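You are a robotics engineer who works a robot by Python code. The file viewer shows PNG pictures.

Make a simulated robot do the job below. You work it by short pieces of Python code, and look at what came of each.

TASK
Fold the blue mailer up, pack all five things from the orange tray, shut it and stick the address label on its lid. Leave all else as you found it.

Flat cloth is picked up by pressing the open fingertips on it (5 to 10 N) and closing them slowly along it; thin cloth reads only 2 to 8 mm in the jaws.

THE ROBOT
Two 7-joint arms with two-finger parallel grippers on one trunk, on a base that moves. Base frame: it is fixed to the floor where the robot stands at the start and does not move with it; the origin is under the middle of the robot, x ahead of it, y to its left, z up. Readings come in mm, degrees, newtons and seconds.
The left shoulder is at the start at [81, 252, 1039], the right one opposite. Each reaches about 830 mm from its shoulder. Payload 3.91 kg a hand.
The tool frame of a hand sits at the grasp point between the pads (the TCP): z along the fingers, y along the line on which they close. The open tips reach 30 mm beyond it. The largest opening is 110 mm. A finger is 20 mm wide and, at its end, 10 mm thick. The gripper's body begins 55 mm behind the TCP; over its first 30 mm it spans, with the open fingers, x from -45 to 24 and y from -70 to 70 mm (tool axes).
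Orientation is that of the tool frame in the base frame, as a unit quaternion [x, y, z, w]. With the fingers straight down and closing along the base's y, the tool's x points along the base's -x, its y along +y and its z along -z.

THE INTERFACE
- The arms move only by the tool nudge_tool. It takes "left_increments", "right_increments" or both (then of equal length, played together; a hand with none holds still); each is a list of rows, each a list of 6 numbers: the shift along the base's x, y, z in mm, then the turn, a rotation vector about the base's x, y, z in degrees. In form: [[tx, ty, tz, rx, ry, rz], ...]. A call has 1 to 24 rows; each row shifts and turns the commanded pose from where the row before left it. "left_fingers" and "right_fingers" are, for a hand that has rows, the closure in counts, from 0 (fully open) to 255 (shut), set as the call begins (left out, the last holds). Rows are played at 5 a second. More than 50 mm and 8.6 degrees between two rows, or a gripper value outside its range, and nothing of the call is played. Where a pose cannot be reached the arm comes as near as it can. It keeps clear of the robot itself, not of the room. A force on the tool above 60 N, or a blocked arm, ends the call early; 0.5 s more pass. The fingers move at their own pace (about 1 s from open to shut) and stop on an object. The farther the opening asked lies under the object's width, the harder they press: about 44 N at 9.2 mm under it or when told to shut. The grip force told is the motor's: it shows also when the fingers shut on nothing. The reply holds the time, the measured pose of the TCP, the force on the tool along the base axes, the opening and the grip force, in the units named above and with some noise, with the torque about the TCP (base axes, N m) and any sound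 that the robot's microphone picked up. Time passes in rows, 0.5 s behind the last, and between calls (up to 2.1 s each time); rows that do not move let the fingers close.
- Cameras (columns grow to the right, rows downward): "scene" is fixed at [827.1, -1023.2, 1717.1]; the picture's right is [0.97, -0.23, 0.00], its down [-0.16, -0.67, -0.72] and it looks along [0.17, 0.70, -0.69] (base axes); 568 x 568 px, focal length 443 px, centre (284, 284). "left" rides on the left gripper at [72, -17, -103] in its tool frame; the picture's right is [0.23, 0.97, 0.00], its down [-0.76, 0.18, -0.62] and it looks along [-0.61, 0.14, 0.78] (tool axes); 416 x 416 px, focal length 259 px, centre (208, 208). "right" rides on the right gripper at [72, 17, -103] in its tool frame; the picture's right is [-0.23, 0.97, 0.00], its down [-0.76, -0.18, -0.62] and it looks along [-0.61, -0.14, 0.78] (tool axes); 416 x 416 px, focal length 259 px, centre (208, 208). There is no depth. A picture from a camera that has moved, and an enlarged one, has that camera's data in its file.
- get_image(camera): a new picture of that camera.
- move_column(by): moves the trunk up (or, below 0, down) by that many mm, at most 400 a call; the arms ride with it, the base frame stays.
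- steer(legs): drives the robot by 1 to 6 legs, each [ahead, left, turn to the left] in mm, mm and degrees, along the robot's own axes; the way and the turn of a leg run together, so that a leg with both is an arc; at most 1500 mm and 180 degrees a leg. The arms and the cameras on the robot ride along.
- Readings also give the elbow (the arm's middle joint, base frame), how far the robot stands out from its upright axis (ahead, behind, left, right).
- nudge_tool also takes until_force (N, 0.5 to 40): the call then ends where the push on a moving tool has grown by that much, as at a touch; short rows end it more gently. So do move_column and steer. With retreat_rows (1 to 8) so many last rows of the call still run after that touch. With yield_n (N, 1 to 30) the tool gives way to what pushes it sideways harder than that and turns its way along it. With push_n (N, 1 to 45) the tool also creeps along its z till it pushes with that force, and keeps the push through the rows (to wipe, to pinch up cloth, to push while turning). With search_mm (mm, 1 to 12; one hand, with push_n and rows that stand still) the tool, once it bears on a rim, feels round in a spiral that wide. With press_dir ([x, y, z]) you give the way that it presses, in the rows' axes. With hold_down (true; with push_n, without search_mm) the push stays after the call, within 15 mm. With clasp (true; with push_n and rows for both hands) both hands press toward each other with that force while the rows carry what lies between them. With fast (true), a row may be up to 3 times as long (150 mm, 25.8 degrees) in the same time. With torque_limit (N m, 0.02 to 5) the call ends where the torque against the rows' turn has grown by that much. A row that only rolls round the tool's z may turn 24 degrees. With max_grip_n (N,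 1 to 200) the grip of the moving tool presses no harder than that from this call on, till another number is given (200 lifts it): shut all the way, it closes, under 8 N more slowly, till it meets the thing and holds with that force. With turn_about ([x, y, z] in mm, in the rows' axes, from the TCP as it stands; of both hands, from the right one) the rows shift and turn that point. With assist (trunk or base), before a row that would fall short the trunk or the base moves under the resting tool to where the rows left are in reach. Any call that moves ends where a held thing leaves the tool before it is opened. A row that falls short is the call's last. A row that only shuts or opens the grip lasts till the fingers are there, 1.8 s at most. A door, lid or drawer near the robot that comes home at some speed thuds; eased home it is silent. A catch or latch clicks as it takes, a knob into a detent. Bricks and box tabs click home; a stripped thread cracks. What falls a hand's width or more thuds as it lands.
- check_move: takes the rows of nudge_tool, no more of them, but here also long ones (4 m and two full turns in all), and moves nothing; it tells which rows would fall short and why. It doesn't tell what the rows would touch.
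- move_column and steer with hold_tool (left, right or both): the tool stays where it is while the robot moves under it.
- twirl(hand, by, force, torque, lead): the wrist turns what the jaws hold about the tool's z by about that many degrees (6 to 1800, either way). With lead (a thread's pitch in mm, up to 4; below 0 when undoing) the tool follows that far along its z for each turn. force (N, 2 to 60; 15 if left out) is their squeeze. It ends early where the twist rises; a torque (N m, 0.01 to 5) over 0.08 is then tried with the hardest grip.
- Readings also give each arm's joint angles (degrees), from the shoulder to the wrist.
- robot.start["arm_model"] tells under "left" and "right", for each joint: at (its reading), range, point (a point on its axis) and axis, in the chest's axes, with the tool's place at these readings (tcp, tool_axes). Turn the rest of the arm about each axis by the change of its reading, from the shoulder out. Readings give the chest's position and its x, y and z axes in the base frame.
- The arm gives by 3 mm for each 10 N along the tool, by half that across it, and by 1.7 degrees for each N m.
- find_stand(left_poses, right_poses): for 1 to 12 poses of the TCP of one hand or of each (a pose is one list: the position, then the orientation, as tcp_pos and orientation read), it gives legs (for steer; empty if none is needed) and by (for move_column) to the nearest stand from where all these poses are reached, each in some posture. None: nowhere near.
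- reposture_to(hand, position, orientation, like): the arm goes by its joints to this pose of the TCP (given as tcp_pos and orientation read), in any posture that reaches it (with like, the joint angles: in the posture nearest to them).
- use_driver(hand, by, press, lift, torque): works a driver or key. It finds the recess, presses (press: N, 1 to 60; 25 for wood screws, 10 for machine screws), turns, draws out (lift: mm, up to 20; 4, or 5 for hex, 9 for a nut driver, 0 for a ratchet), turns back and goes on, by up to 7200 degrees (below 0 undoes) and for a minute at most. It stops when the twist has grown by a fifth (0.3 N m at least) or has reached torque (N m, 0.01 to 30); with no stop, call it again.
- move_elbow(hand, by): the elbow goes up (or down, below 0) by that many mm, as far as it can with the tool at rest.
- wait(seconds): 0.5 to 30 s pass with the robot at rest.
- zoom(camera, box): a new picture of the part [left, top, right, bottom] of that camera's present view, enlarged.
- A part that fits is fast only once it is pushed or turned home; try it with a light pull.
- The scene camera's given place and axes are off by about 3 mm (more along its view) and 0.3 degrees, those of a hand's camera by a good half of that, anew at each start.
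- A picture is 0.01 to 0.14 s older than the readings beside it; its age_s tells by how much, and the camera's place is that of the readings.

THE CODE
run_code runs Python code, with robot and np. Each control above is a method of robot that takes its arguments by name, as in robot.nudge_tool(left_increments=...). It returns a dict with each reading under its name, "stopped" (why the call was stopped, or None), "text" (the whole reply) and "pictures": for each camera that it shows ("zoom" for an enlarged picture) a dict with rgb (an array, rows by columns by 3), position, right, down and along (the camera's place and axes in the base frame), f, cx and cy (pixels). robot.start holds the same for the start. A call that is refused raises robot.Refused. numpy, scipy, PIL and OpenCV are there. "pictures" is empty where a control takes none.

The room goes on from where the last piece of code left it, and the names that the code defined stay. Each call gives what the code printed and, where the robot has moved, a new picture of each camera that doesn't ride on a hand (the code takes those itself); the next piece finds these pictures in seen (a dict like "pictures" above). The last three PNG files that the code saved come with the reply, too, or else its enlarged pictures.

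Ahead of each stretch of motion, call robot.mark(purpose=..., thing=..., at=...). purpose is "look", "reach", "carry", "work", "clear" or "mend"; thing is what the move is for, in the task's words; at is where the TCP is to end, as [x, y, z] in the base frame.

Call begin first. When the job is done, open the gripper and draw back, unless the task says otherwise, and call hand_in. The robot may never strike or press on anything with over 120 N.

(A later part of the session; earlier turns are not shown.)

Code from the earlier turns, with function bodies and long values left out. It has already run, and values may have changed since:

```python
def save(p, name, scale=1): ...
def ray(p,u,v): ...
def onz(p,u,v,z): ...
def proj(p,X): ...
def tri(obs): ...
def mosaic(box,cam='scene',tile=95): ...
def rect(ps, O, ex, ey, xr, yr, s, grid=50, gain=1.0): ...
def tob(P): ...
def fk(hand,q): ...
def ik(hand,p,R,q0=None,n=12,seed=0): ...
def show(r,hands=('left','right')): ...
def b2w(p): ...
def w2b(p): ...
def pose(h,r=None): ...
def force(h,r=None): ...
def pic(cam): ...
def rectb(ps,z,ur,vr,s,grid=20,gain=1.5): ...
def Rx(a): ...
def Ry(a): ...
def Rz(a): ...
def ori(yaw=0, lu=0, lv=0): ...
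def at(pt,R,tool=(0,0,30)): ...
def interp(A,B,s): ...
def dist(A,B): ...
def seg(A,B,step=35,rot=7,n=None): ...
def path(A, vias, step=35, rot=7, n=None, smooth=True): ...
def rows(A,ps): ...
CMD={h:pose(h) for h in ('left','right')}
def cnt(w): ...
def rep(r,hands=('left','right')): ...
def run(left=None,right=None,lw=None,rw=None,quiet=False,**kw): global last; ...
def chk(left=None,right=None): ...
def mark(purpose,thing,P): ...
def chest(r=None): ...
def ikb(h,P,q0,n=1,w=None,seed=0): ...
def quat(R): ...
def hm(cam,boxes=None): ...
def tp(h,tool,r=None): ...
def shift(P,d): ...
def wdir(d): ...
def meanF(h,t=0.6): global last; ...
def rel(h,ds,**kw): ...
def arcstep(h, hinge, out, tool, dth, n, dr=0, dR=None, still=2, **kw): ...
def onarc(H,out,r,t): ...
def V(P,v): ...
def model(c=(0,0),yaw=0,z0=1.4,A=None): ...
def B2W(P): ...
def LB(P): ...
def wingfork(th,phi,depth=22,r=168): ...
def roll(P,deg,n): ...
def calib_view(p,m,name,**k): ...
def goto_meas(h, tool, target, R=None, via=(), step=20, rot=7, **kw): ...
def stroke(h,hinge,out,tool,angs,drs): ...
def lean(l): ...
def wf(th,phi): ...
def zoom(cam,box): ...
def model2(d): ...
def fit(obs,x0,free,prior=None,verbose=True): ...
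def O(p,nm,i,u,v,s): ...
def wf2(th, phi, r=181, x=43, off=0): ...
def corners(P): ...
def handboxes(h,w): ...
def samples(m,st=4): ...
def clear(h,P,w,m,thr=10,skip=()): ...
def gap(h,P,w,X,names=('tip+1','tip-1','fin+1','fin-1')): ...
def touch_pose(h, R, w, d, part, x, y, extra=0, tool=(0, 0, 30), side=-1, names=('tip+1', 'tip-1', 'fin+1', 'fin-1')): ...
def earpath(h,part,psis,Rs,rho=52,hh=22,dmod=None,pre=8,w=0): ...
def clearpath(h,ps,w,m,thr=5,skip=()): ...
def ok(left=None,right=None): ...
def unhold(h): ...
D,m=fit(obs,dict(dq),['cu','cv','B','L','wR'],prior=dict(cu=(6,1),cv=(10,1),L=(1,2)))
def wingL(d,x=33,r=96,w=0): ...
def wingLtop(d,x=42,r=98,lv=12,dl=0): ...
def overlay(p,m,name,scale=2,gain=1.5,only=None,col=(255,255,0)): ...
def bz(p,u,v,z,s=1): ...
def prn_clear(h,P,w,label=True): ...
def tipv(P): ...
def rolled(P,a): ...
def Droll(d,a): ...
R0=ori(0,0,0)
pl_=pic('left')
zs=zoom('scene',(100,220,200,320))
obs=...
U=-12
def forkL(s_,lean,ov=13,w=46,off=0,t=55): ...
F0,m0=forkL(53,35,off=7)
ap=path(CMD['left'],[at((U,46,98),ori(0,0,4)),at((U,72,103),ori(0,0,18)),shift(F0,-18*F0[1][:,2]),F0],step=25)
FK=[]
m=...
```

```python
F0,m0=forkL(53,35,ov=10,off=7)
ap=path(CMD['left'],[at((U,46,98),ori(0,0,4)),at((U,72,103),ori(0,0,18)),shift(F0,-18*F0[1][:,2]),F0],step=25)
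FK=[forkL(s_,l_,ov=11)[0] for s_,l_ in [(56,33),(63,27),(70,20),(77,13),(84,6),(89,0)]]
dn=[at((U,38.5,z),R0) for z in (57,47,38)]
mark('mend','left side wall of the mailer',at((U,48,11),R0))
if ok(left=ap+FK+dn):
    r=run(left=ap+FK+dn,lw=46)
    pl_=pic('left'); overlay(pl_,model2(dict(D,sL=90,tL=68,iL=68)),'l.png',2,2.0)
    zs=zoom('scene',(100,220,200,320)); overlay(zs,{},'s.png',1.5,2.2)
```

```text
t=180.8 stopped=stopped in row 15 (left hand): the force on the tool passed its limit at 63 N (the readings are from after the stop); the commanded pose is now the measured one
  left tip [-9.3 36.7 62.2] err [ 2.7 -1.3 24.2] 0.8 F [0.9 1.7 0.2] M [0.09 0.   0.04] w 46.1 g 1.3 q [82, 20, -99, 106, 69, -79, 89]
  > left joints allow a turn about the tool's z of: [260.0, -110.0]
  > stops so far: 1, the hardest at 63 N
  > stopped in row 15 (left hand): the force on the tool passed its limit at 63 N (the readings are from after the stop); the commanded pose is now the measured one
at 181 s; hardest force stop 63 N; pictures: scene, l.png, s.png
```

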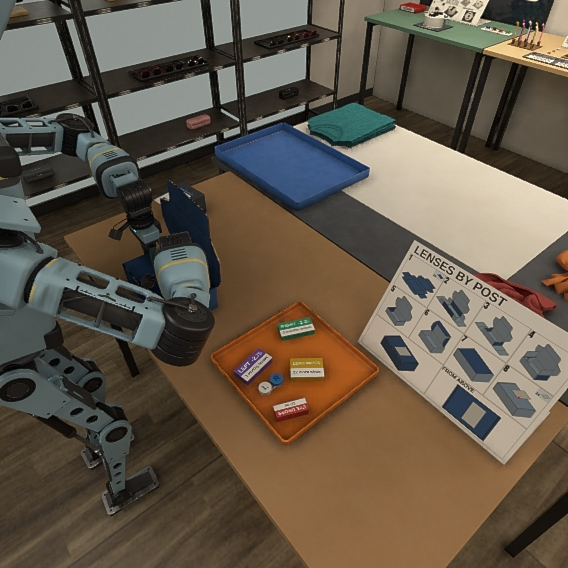

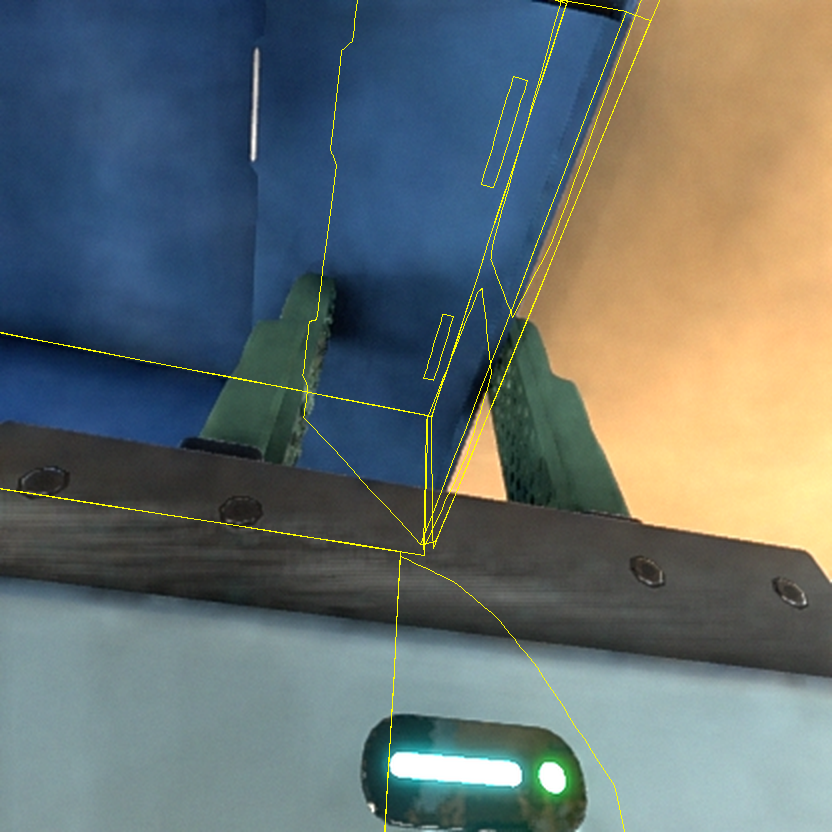

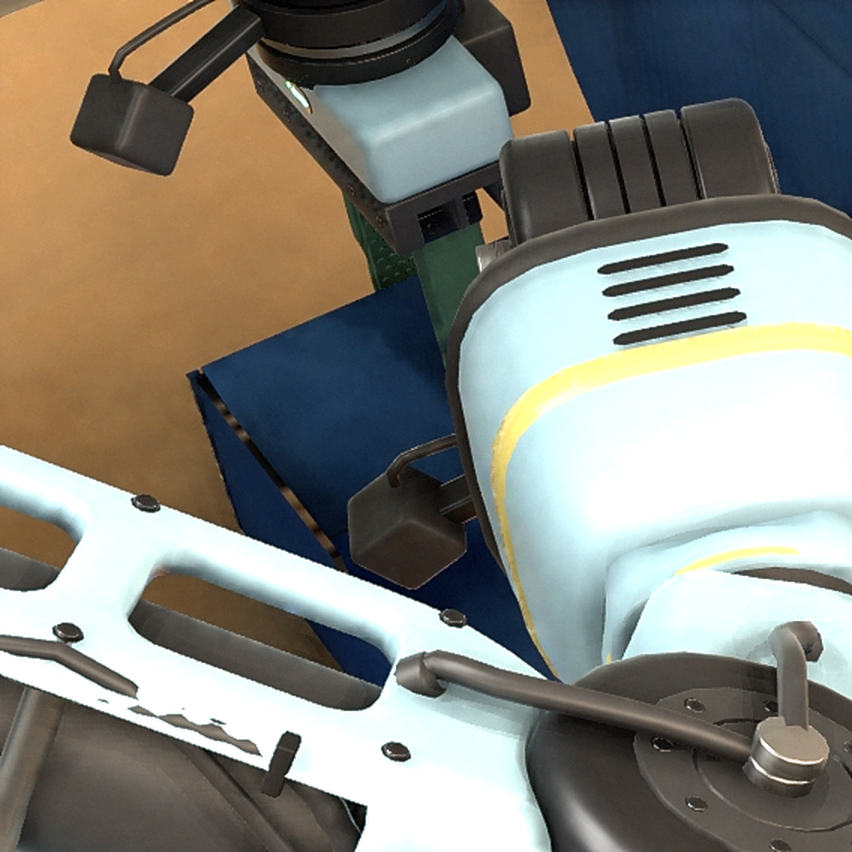

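```python
rep(r)
z=zoom('scene',(116,254,156,294)); overlay(z,{},'a.png',1.5,3.0)
z2=zoom('left',(230,0,340,110)); overlay(z2,{},'b.png',2,2.5)
z3=zoom('left',(130,130,290,290)); overlay(z3,{},'c.png',2,2.5)
```

```text
t=180.8 stopped=stopped in row 15 (left hand): the force on the tool passed its limit at 63 N (the readings are from after the stop); the commanded pose is now the measured one
  left tip [-9.3 36.7 62.2] err [0. 0. 0.] 0.0 F [0.9 1.7 0.2] M [0.09 0.   0.04] w 46.1 g 1.3 q [82, 20, -99, 106, 69, -79, 89]
  right tip [ -13.5 -187.    35.2] err [ 2.8 -3.   0.2] 0.8 F [-0.5 -1.5  2. ] M [-0.12  0.05 -0.02] w 9.0 g 44.2 q [65, 45, -85, 115, -120, 83, -110]
  > left joints allow a turn about the tool's z of: [260.0, -110.0]
  > stops so far: 1, the hardest at 63 N
  > stopped in row 15 (left hand): the force on the tool passed its limit at 63 N (the readings are from after the stop); the commanded pose is now the measured one
at 181 s; pictures: a.png, b.png, c.png
```

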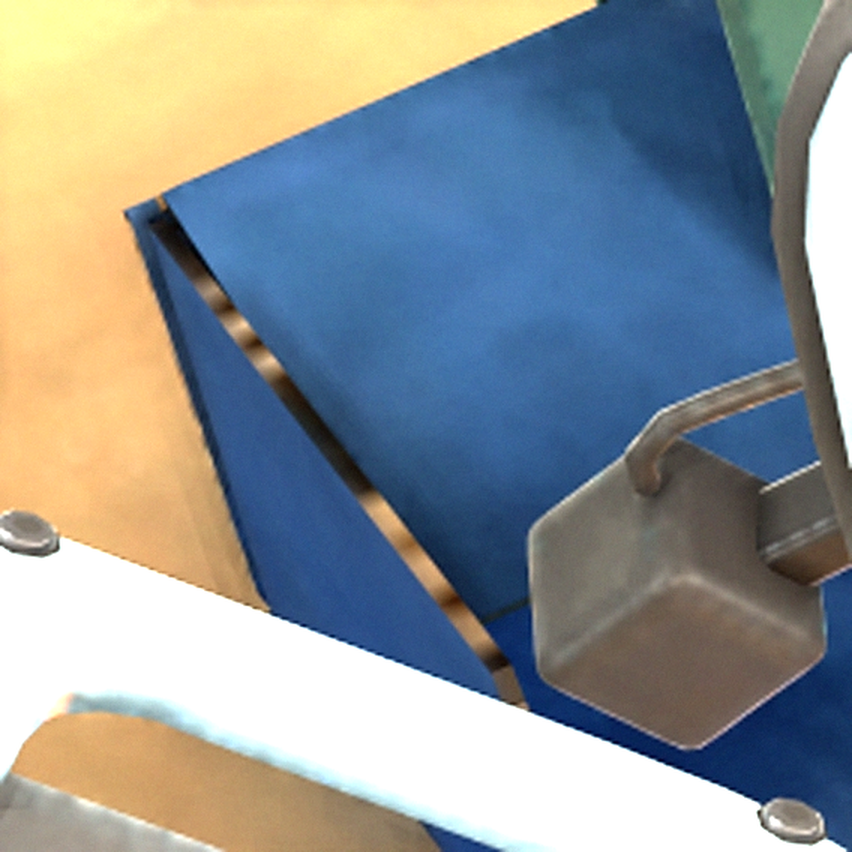

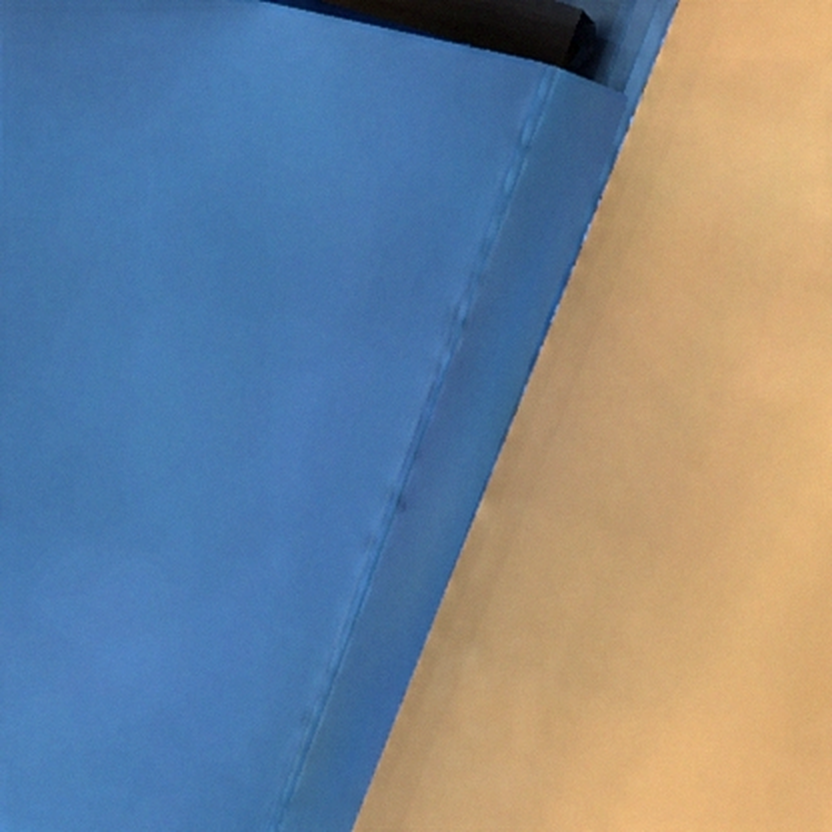

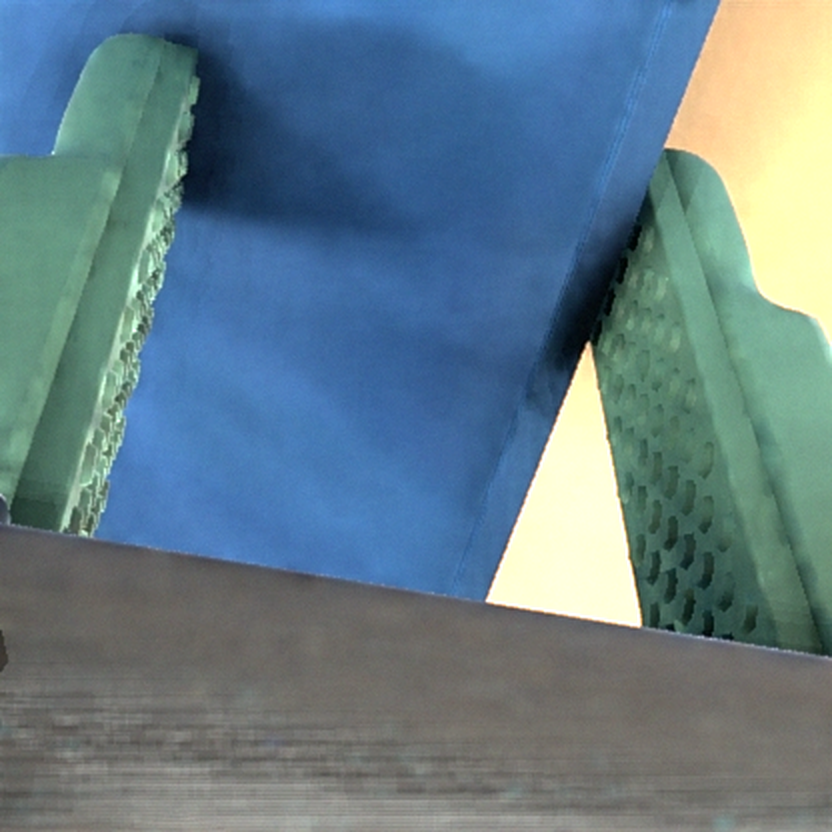

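```python
CMD['right']=pose('right')
D.update(cu=-9.5,cv=-67.3); U=-9.5
r=run(left=[at((U,39,67),R0),at((U,41.5,70),R0)])
z=zoom('scene',(116,254,156,294)); overlay(z,{},'a.png',1.5,3.0)
z2=zoom('left',(230,0,340,110)); overlay(z2,{},'b.png',2,2.5)
pl_=pic('left'); overlay(pl_,model2(dict(D,sL=87,tL=55,iL=55)),'l.png',2,2.0)
```

```text
t=181.5 stopped=None
  left tip [-9.2 39.1 71.1] err [ 0.2 -2.5  1.1] 0.2 F [0.1 1.2 0.4] M [-0.04 -0.    0.  ] w 46.0 g 0.3 q [82, 21, -99, 106, 70, -80, 89]
  > left joints allow a turn about the tool's z of: [260.0, -110.0]
  > stops so far: 1, the hardest at 63 N
at 182 s; pictures: scene, a.png, b.png, l.png
```

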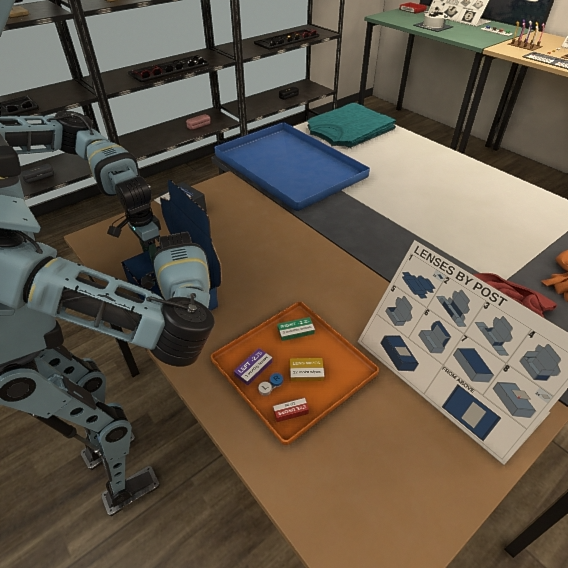

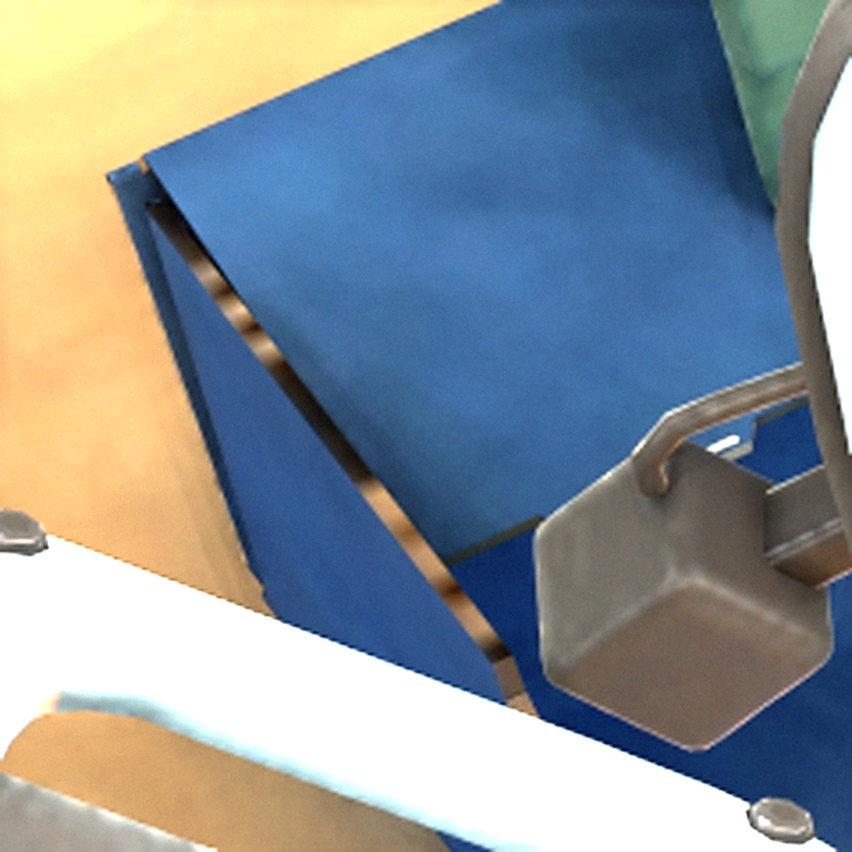

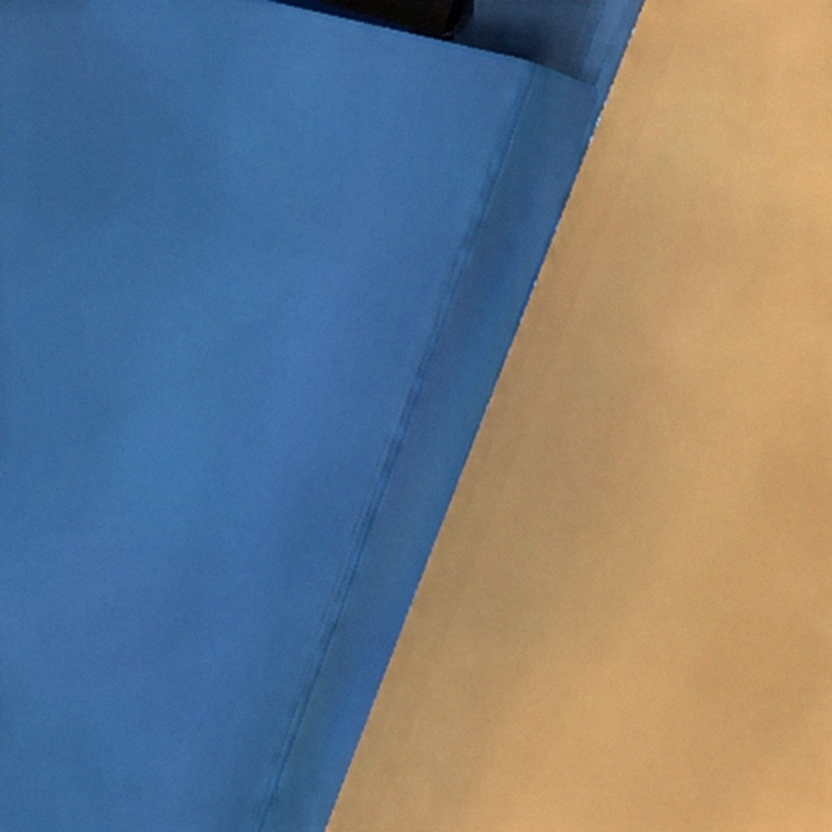

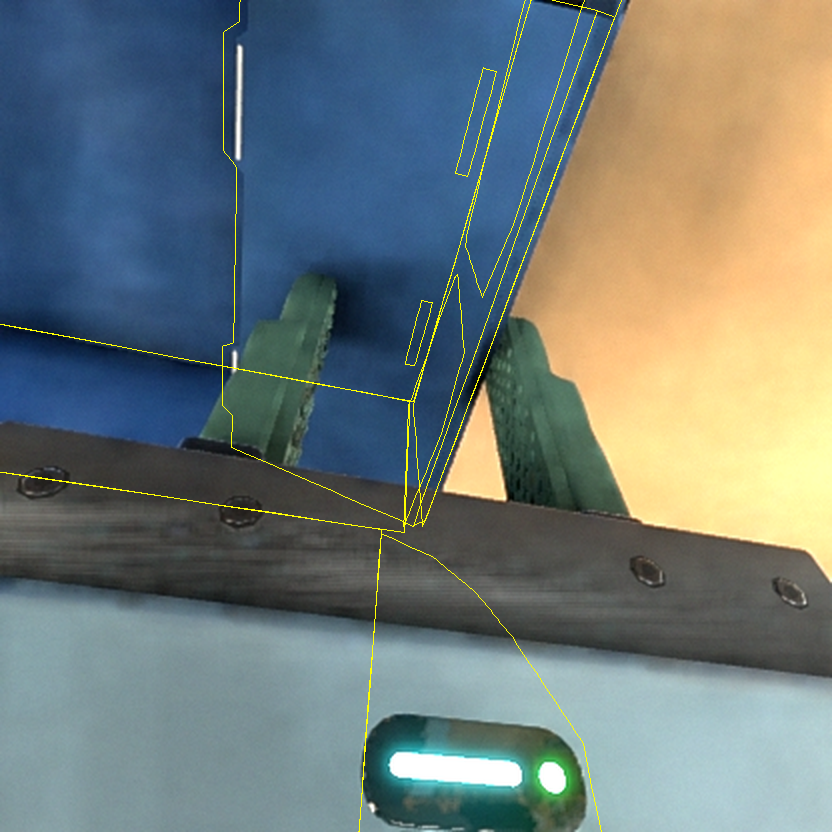

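```python
mark('mend','front wall of the mailer',at((-81,41.5,68),R0))
r=run(left=path(CMD['left'],[at((-68,41.5,68),R0)],step=22),quiet=True)
r=run(left=path(CMD['left'],[at((-81,41.5,68),R0)],step=3.5),until_force=8)
rep(r,('right',))
z=zoom('scene',(116,254,156,294)); overlay(z,{},'a.png',1.5,3.0)
pl_=pic('left'); overlay(pl_,model2(dict(D,sL=86,tL=55,iL=55,F=87)),'l.png',2,2.0)
```

```text
t=184.5 stopped=None
  left tip [-80.3  40.8  69.9] err [ 0.7 -0.7  1.9] 0.2 F [ 1.6 -0.8  0.3] M [ 0.02 -0.01  0.04] w 46.1 g 0.2 q [80, 21, -102, 119, 65, -83, 101]
  > left joints allow a turn about the tool's z of: [280.0, -90.0]
  > stops so far: 1, the hardest at 63 N
t=184.5 stopped=None
  right tip [ -13.6 -186.7   35.2] err [-0.1  0.3  0. ] 0.6 F [ 0.1 -0.5  2.8] M [-0.15  0.01  0.24] w 9.0 g 43.9 q [65, 44, -85, 114, -120, 82, -110]
  > left joints allow a turn about the tool's z of: [280.0, -90.0]
  > stops so far: 1, the hardest at 63 N
at 185 s; pictures: scene, a.png, l.png
```

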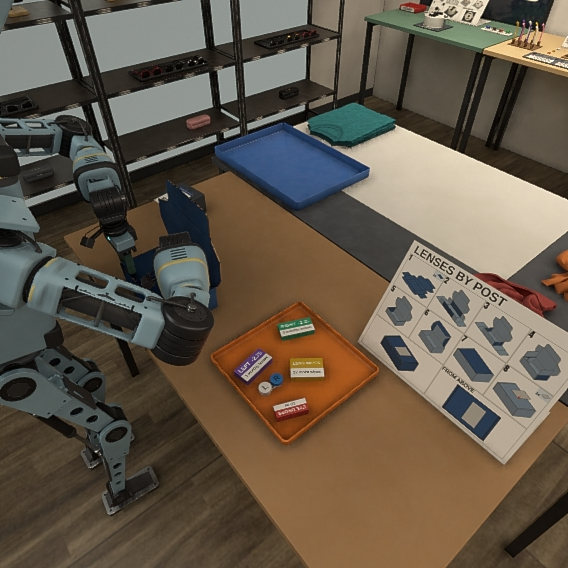

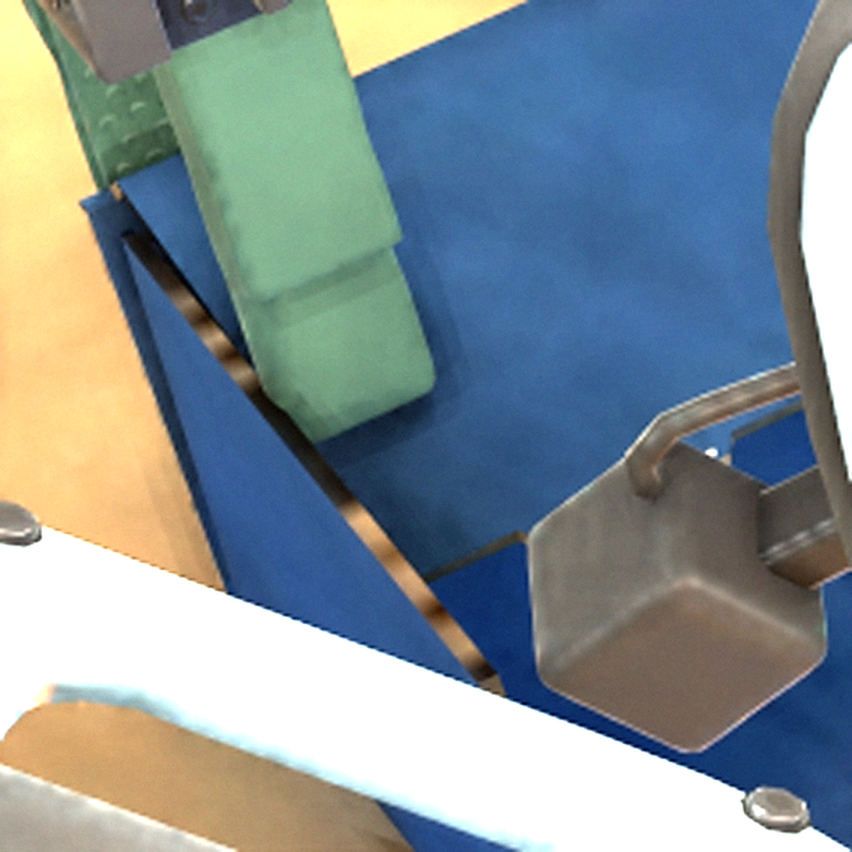

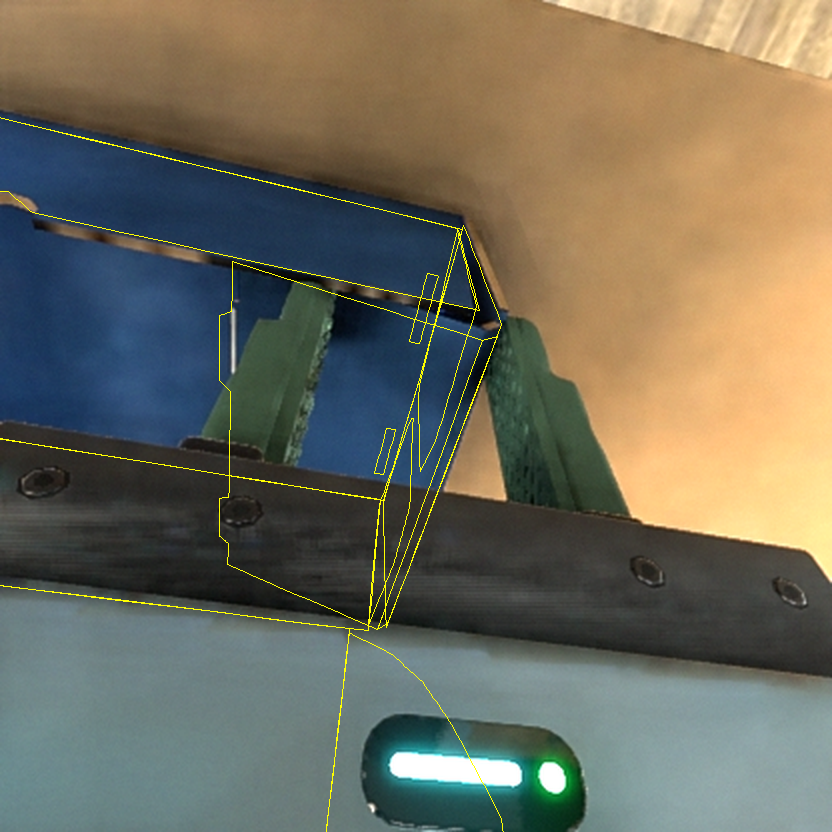

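```python
r=run(right=[CMD['right']]*2,rw=13)
rep(r,('left',))
z=zoom('scene',(116,254,156,294)); overlay(z,{},'a.png',1.5,3.0)
pl_=pic('left'); overlay(pl_,model2(dict(D,sL=86,tL=55,iL=55,F=87)),'l.png',2,2.0)
pr_=pic('right'); overlay(pr_,model2(dict(D,sL=86,tL=55,iL=55,F=87)),'r.png',2,2.5)
```

```text
t=185.5 stopped=None
  right tip [ -14.4 -186.6   32.9] err [-0.9  0.4 -2.3] 0.1 F [ 0.8 -0.  -0.1] M [ 0.    0.   -0.01] w 12.8 g 0.3 q [65, 44, -85, 114, -120, 82, -110]
  > left_mean force: [-0.04, 0.9, 0.04]
  > right_mean force: [0.3, -0.58, 0.28]
  > right joints allow a turn about the tool's z of: [310.0, -70.0]
  > stops so far: 1, the hardest at 63 N
t=185.5 stopped=None
  left tip [-81.8  40.1  69.2] err [-0.9 -1.4  1.2] 0.2 F [-1.   0.   0.5] M [ 0.03 -0.01  0.05] w 46.0 g 0.2 q [80, 21, -102, 119, 65, -83, 101]
  > left_mean force: [-0.04, 0.9, 0.04]
  > right_mean force: [0.3, -0.58, 0.28]
  > right joints allow a turn about the tool's z of: [310.0, -70.0]
  > stops so far: 1, the hardest at 63 N
at 186 s; pictures: scene, a.png, l.png, r.png
```

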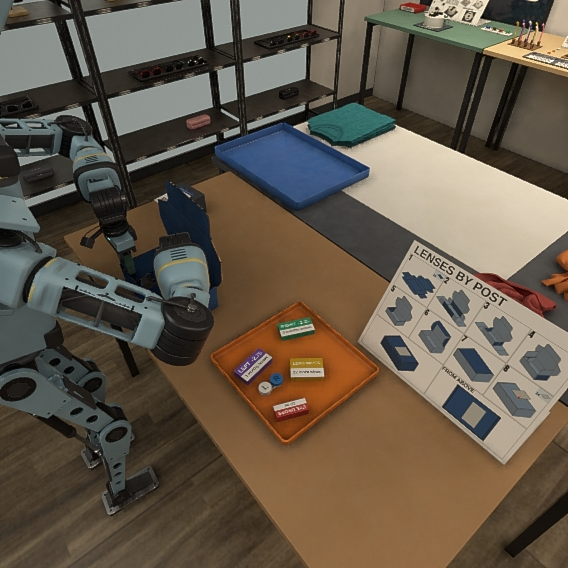

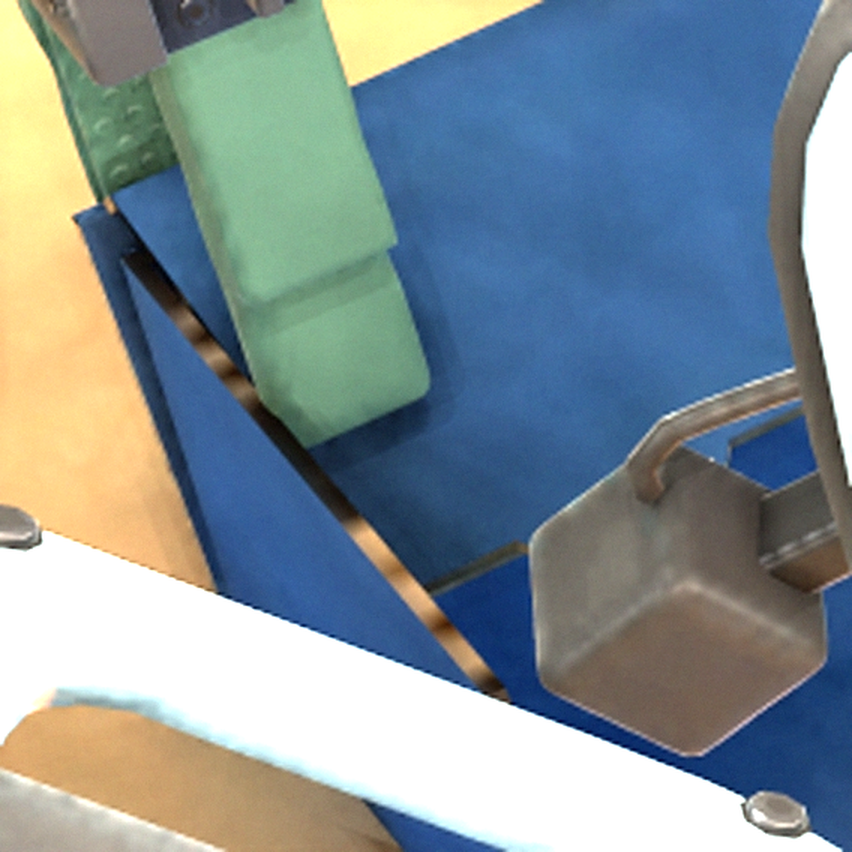

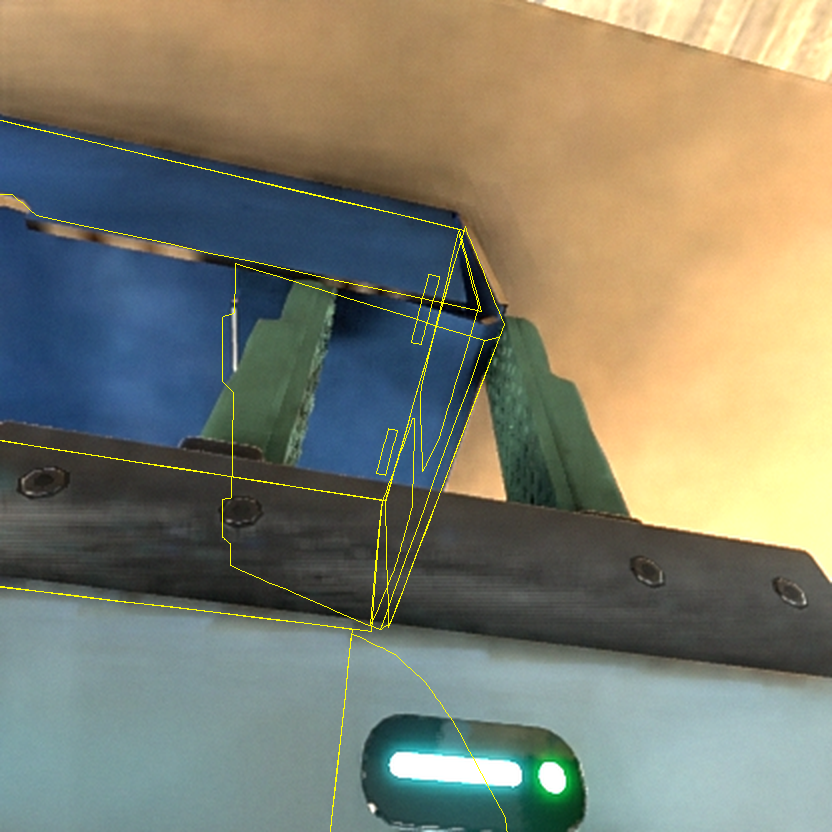

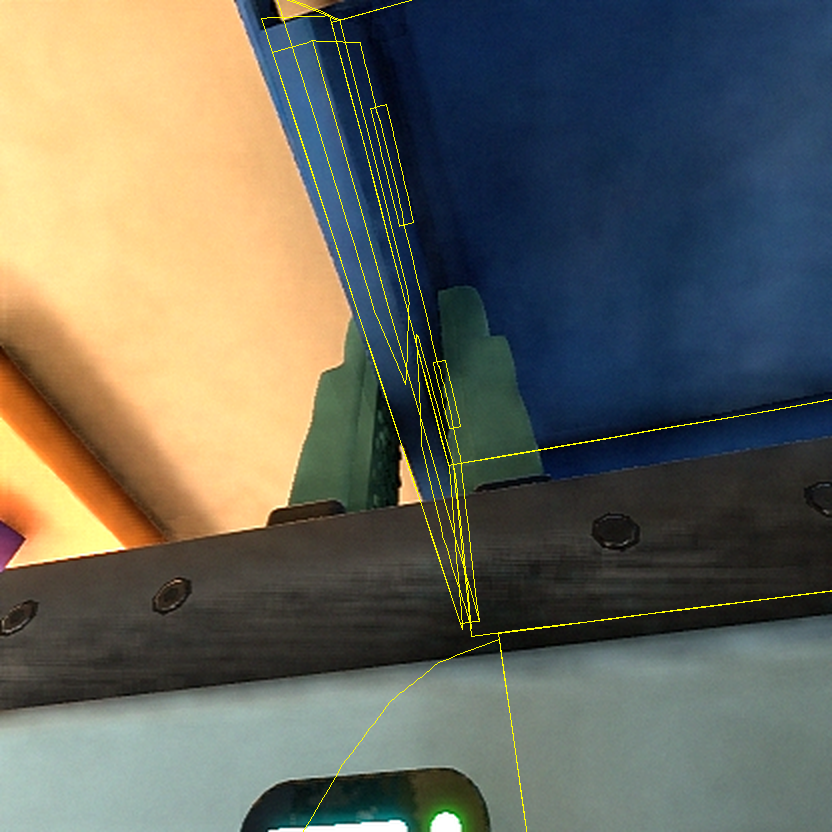

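```python
r=run(right=[CMD['right']]*3,rw=0,max_grip_n=30,quiet=True)
r=run(left=[shift(CMD['left'],(-1.5,0,0)),shift(CMD['left'],(-3,0,0))],until_force=8,max_grip_n=200)
rep(r,('right',))
z=zoom('scene',(116,254,156,294)); overlay(z,{},'a.png',1.5,3.0)
pl_=pic('left'); overlay(pl_,model2(dict(D,sL=86,tL=55,iL=55,F=87)),'l.png',2,2.0)
z2=zoom('left',(150,90,270,210)); overlay(z2,{},'b.png',2,3)
```

```text
t=187.6 stopped=None
  left tip [-82.9  41.2  69.4] err [ 1.1 -0.4  1.4] 0.2 F [3.  1.1 0.3] M [ 0.01 -0.07  0.06] w 46.0 g 0.0 q [80, 21, -102, 119, 65, -83, 102]
  > left joints allow a turn about the tool's z of: [280.0, -90.0]
  > stops so far: 1, the hardest at 63 N
t=187.6 stopped=None
  right tip [ -13.  -185.    32.6] err [ 0.5  2.1 -2.6] 0.7 F [-3.  -1.5  0. ] M [-0.1  -0.07  0.45] w 8.9 g 27.4 q [65, 44, -85, 114, -120, 83, -110]
  > left joints allow a turn about the tool's z of: [280.0, -90.0]
  > stops so far: 1, the hardest at 63 N
at 188 s; pictures: scene, a.png, l.png, b.png
```

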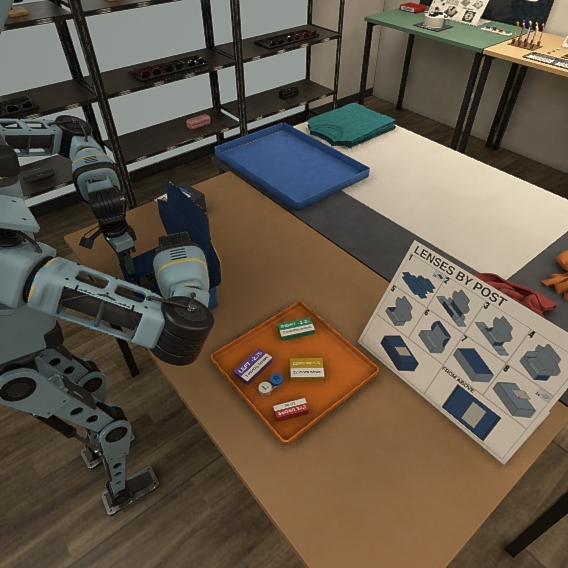

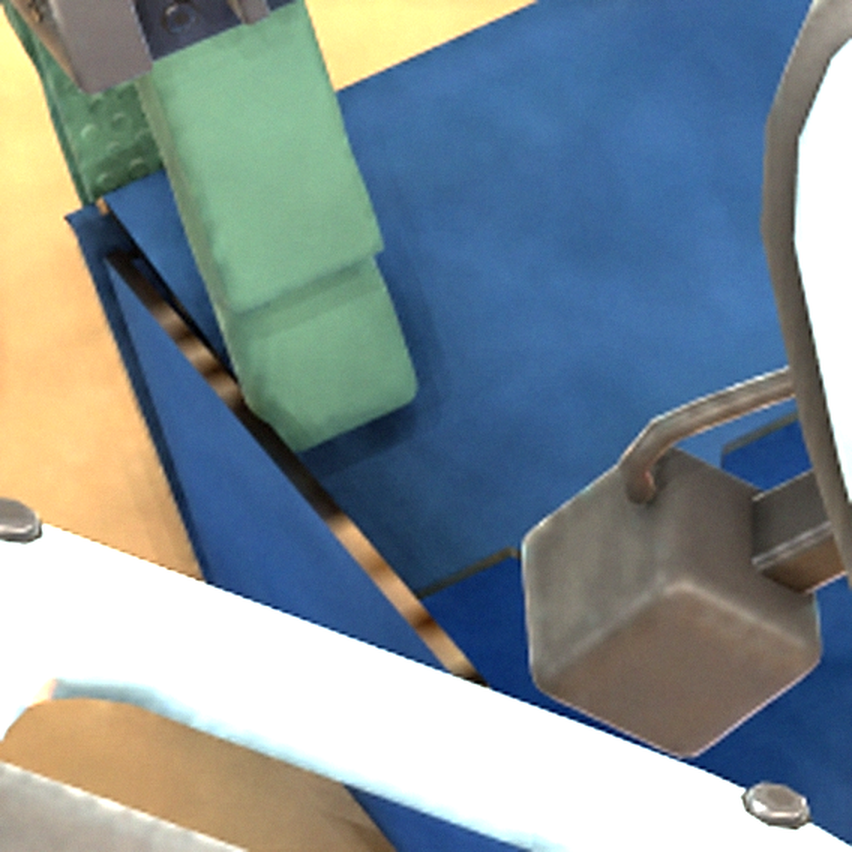

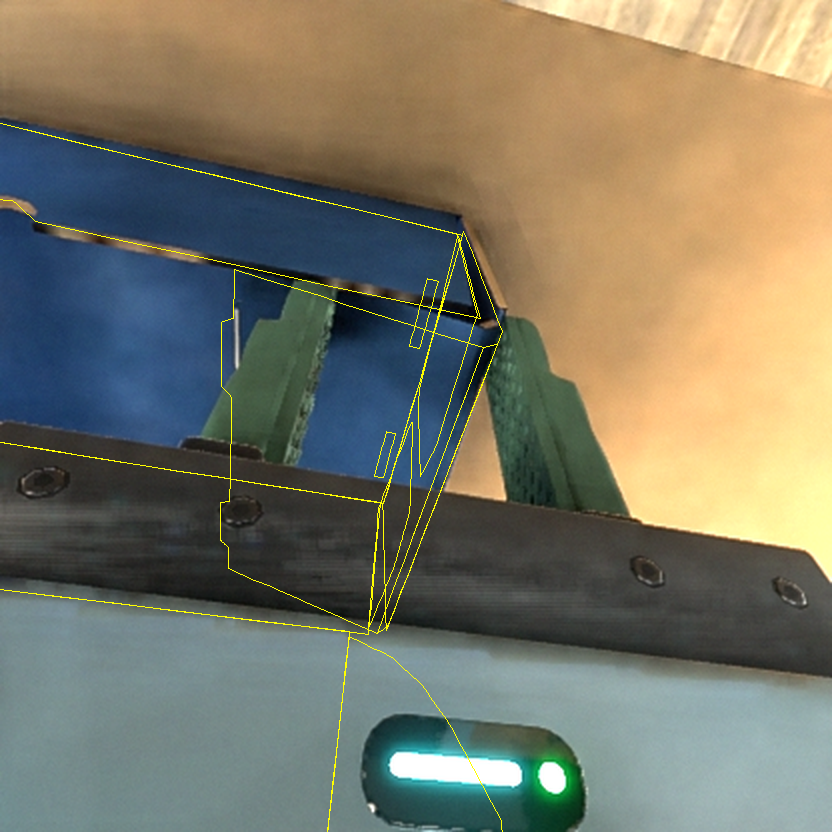

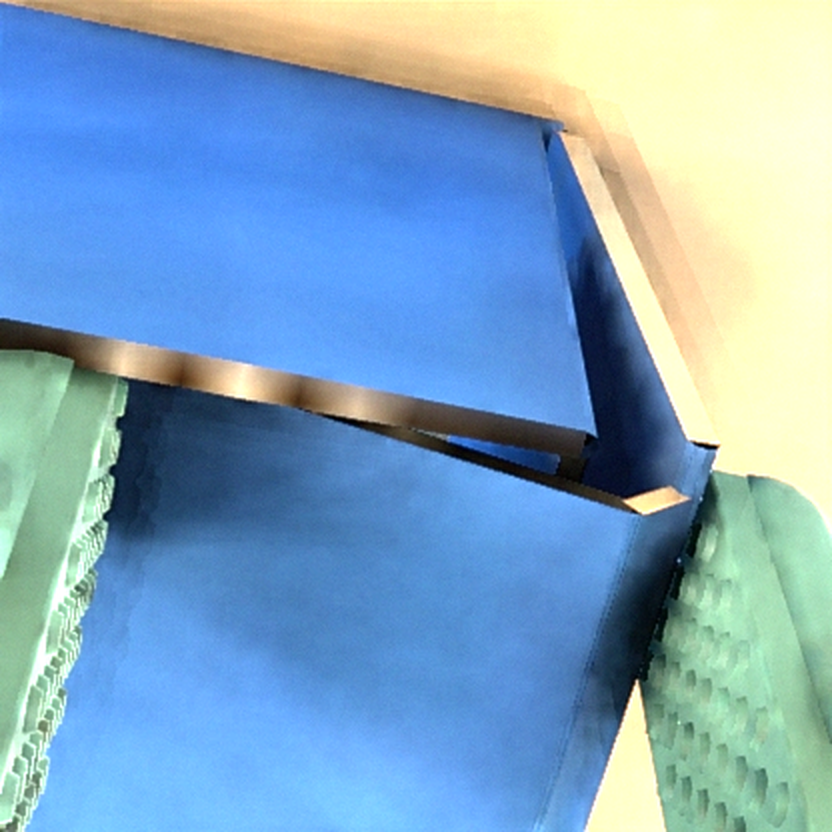

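```python
mark('mend','left inner wall of the mailer',at((-12,46,11),R0))
r=run(left=path(CMD['left'],[at((-83,41.5,44),R0)],step=6),until_force=10)
rep(r,('right',))
z=zoom('scene',(116,254,156,294)); overlay(z,{},'a.png',1.5,3.0)
pl_=pic('left'); overlay(pl_,model2(dict(D,sL=88,tL=66,iL=66,F=90)),'l.png',2,2.0)
z2=zoom('left',(150,120,270,240)); overlay(z2,{},'b.png',2,3)
```

```text
t=188.9 stopped=None
  left tip [-82.2  42.1  47.4] err [0.7 0.7 3.4] 0.3 F [1.6 0.8 4.8] M [-0.21  0.03  0.09] w 45.9 g 0.0 q [78, 21, -103, 117, 62, -81, 100]
  > left joints allow a turn about the tool's z of: [290.0, -100.0]
  > stops so far: 1, the hardest at 63 N
t=188.9 stopped=None
  right tip [ -12.6 -185.3   32.6] err [ 0.9  1.8 -2.6] 0.4 F [-1.4 -0.   0.4] M [-0.13 -0.01  0.31] w 8.8 g 27.0 q [65, 44, -85, 114, -120, 83, -110]
  > left joints allow a turn about the tool's z of: [290.0, -100.0]
  > stops so far: 1, the hardest at 63 N
at 189 s; pictures: scene, a.png, l.png, b.png
```

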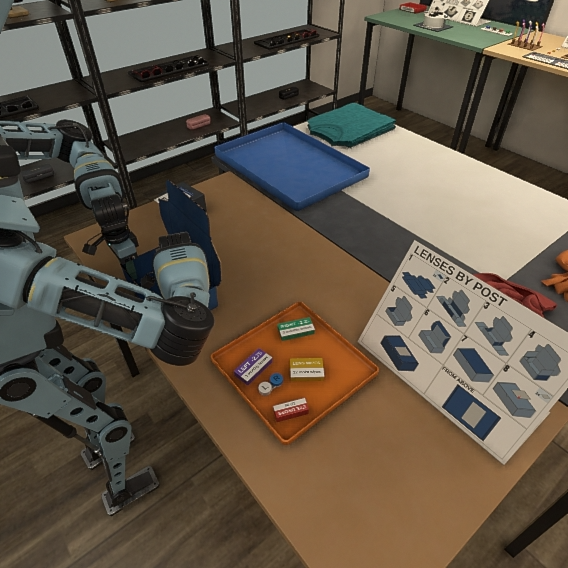

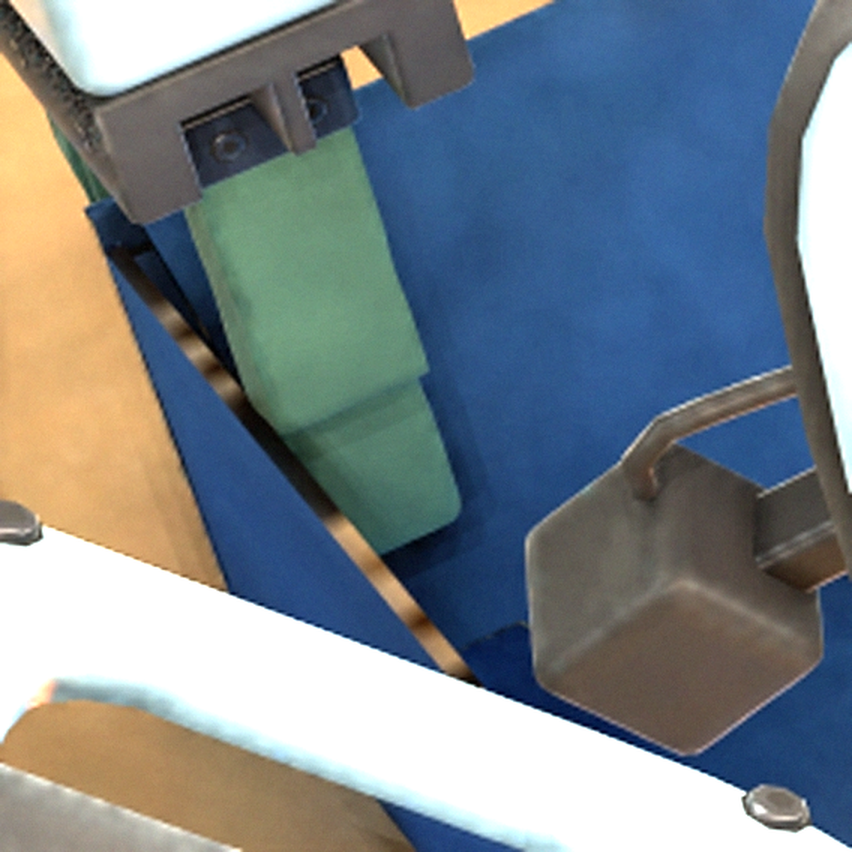

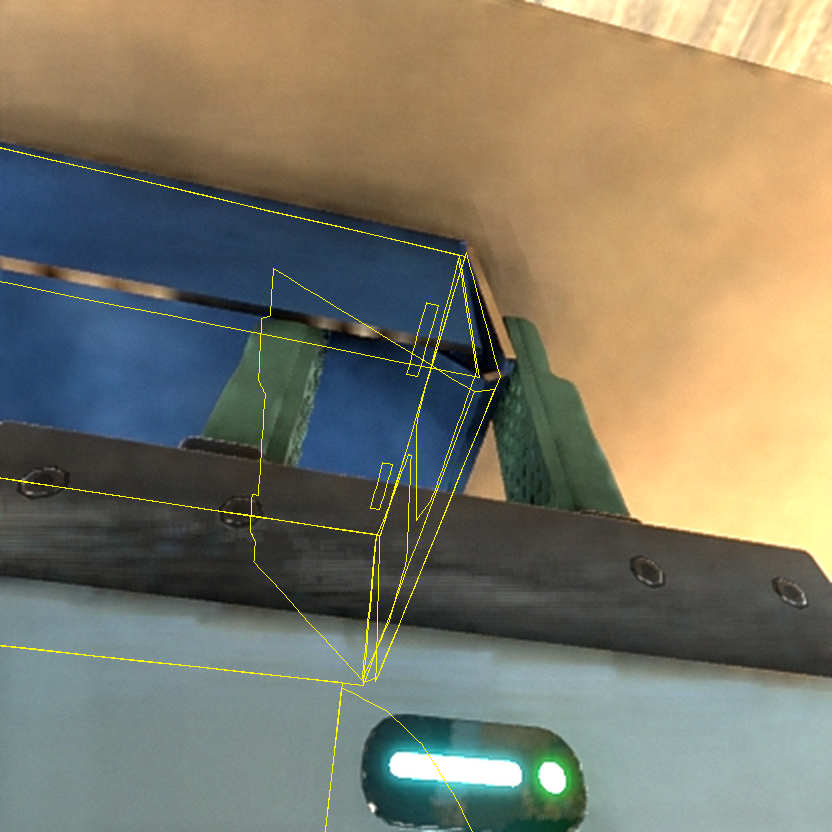

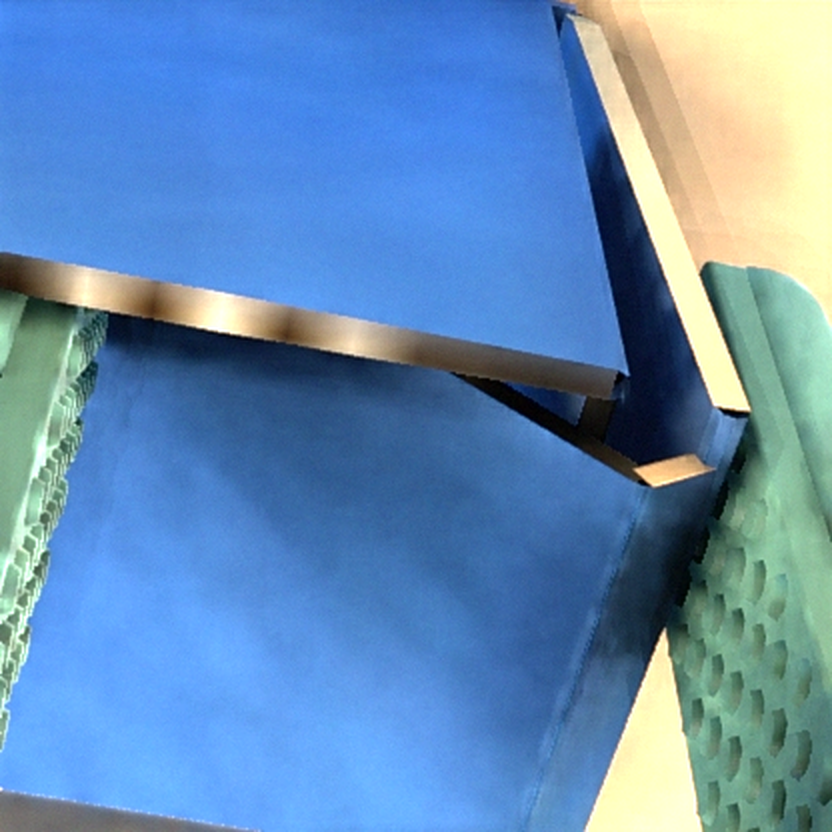

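```python
U=-11
r=run(left=path(CMD['left'],[at((-70,39,44),R0),at((U,38,42),R0)],step=20),quiet=True)
print(force('left').round(1))
if not r['stopped'] and np.linalg.norm(force('left'))<10:
    Rm=ori(0,0,-3)
    r=run(left=[at((U,41,38),ori(0,0,-0.5)),at((U,44,34),ori(0,0,-1)),at((U,45,28),ori(0,0,-1.5)),at((U,46,22),ori(0,0,-2)),at((U,47,16),ori(0,0,-2.5)),at((U,48,11),Rm)],lw=34,until_force=12)
    rep(r,('right',))
z=zoom('scene',(116,254,156,294)); overlay(z,{},'a.png',1.5,3.0)
pl_=pic('left'); overlay(pl_,model2(dict(D,sL=90,tL=80,iL=80,F=89)),'l.png',2,2.0)
```

```text
[-0.4  1.1  0.2]
t=192.0 stopped=None
  left tip [-9.5 46.5 14.2] err [ 1.6 -1.3  3.2] 0.3 F [-0.1 -0.2  0.9] M [-0.08  0.    0.  ] w 32.0 g 1.2 q [78, 18, -103, 100, 66, -77, 87]
  > left joints allow a turn about the tool's z of: [260.0, -130.0]
  > stops so far: 1, the hardest at 63 N
t=192.0 stopped=None
  right tip [ -13.3 -185.5   33. ] err [ 0.2  1.6 -2.2] 0.6 F [ 0.3 -0.   0.4] M [-0.03 -0.01 -0.12] w 9.1 g 30.1 q [65, 44, -85, 114, -120, 83, -109]
  > left joints allow a turn about the tool's z of: [260.0, -130.0]
  > stops so far: 1, the hardest at 63 N
at 192 s; pictures: scene, a.png, l.png
```

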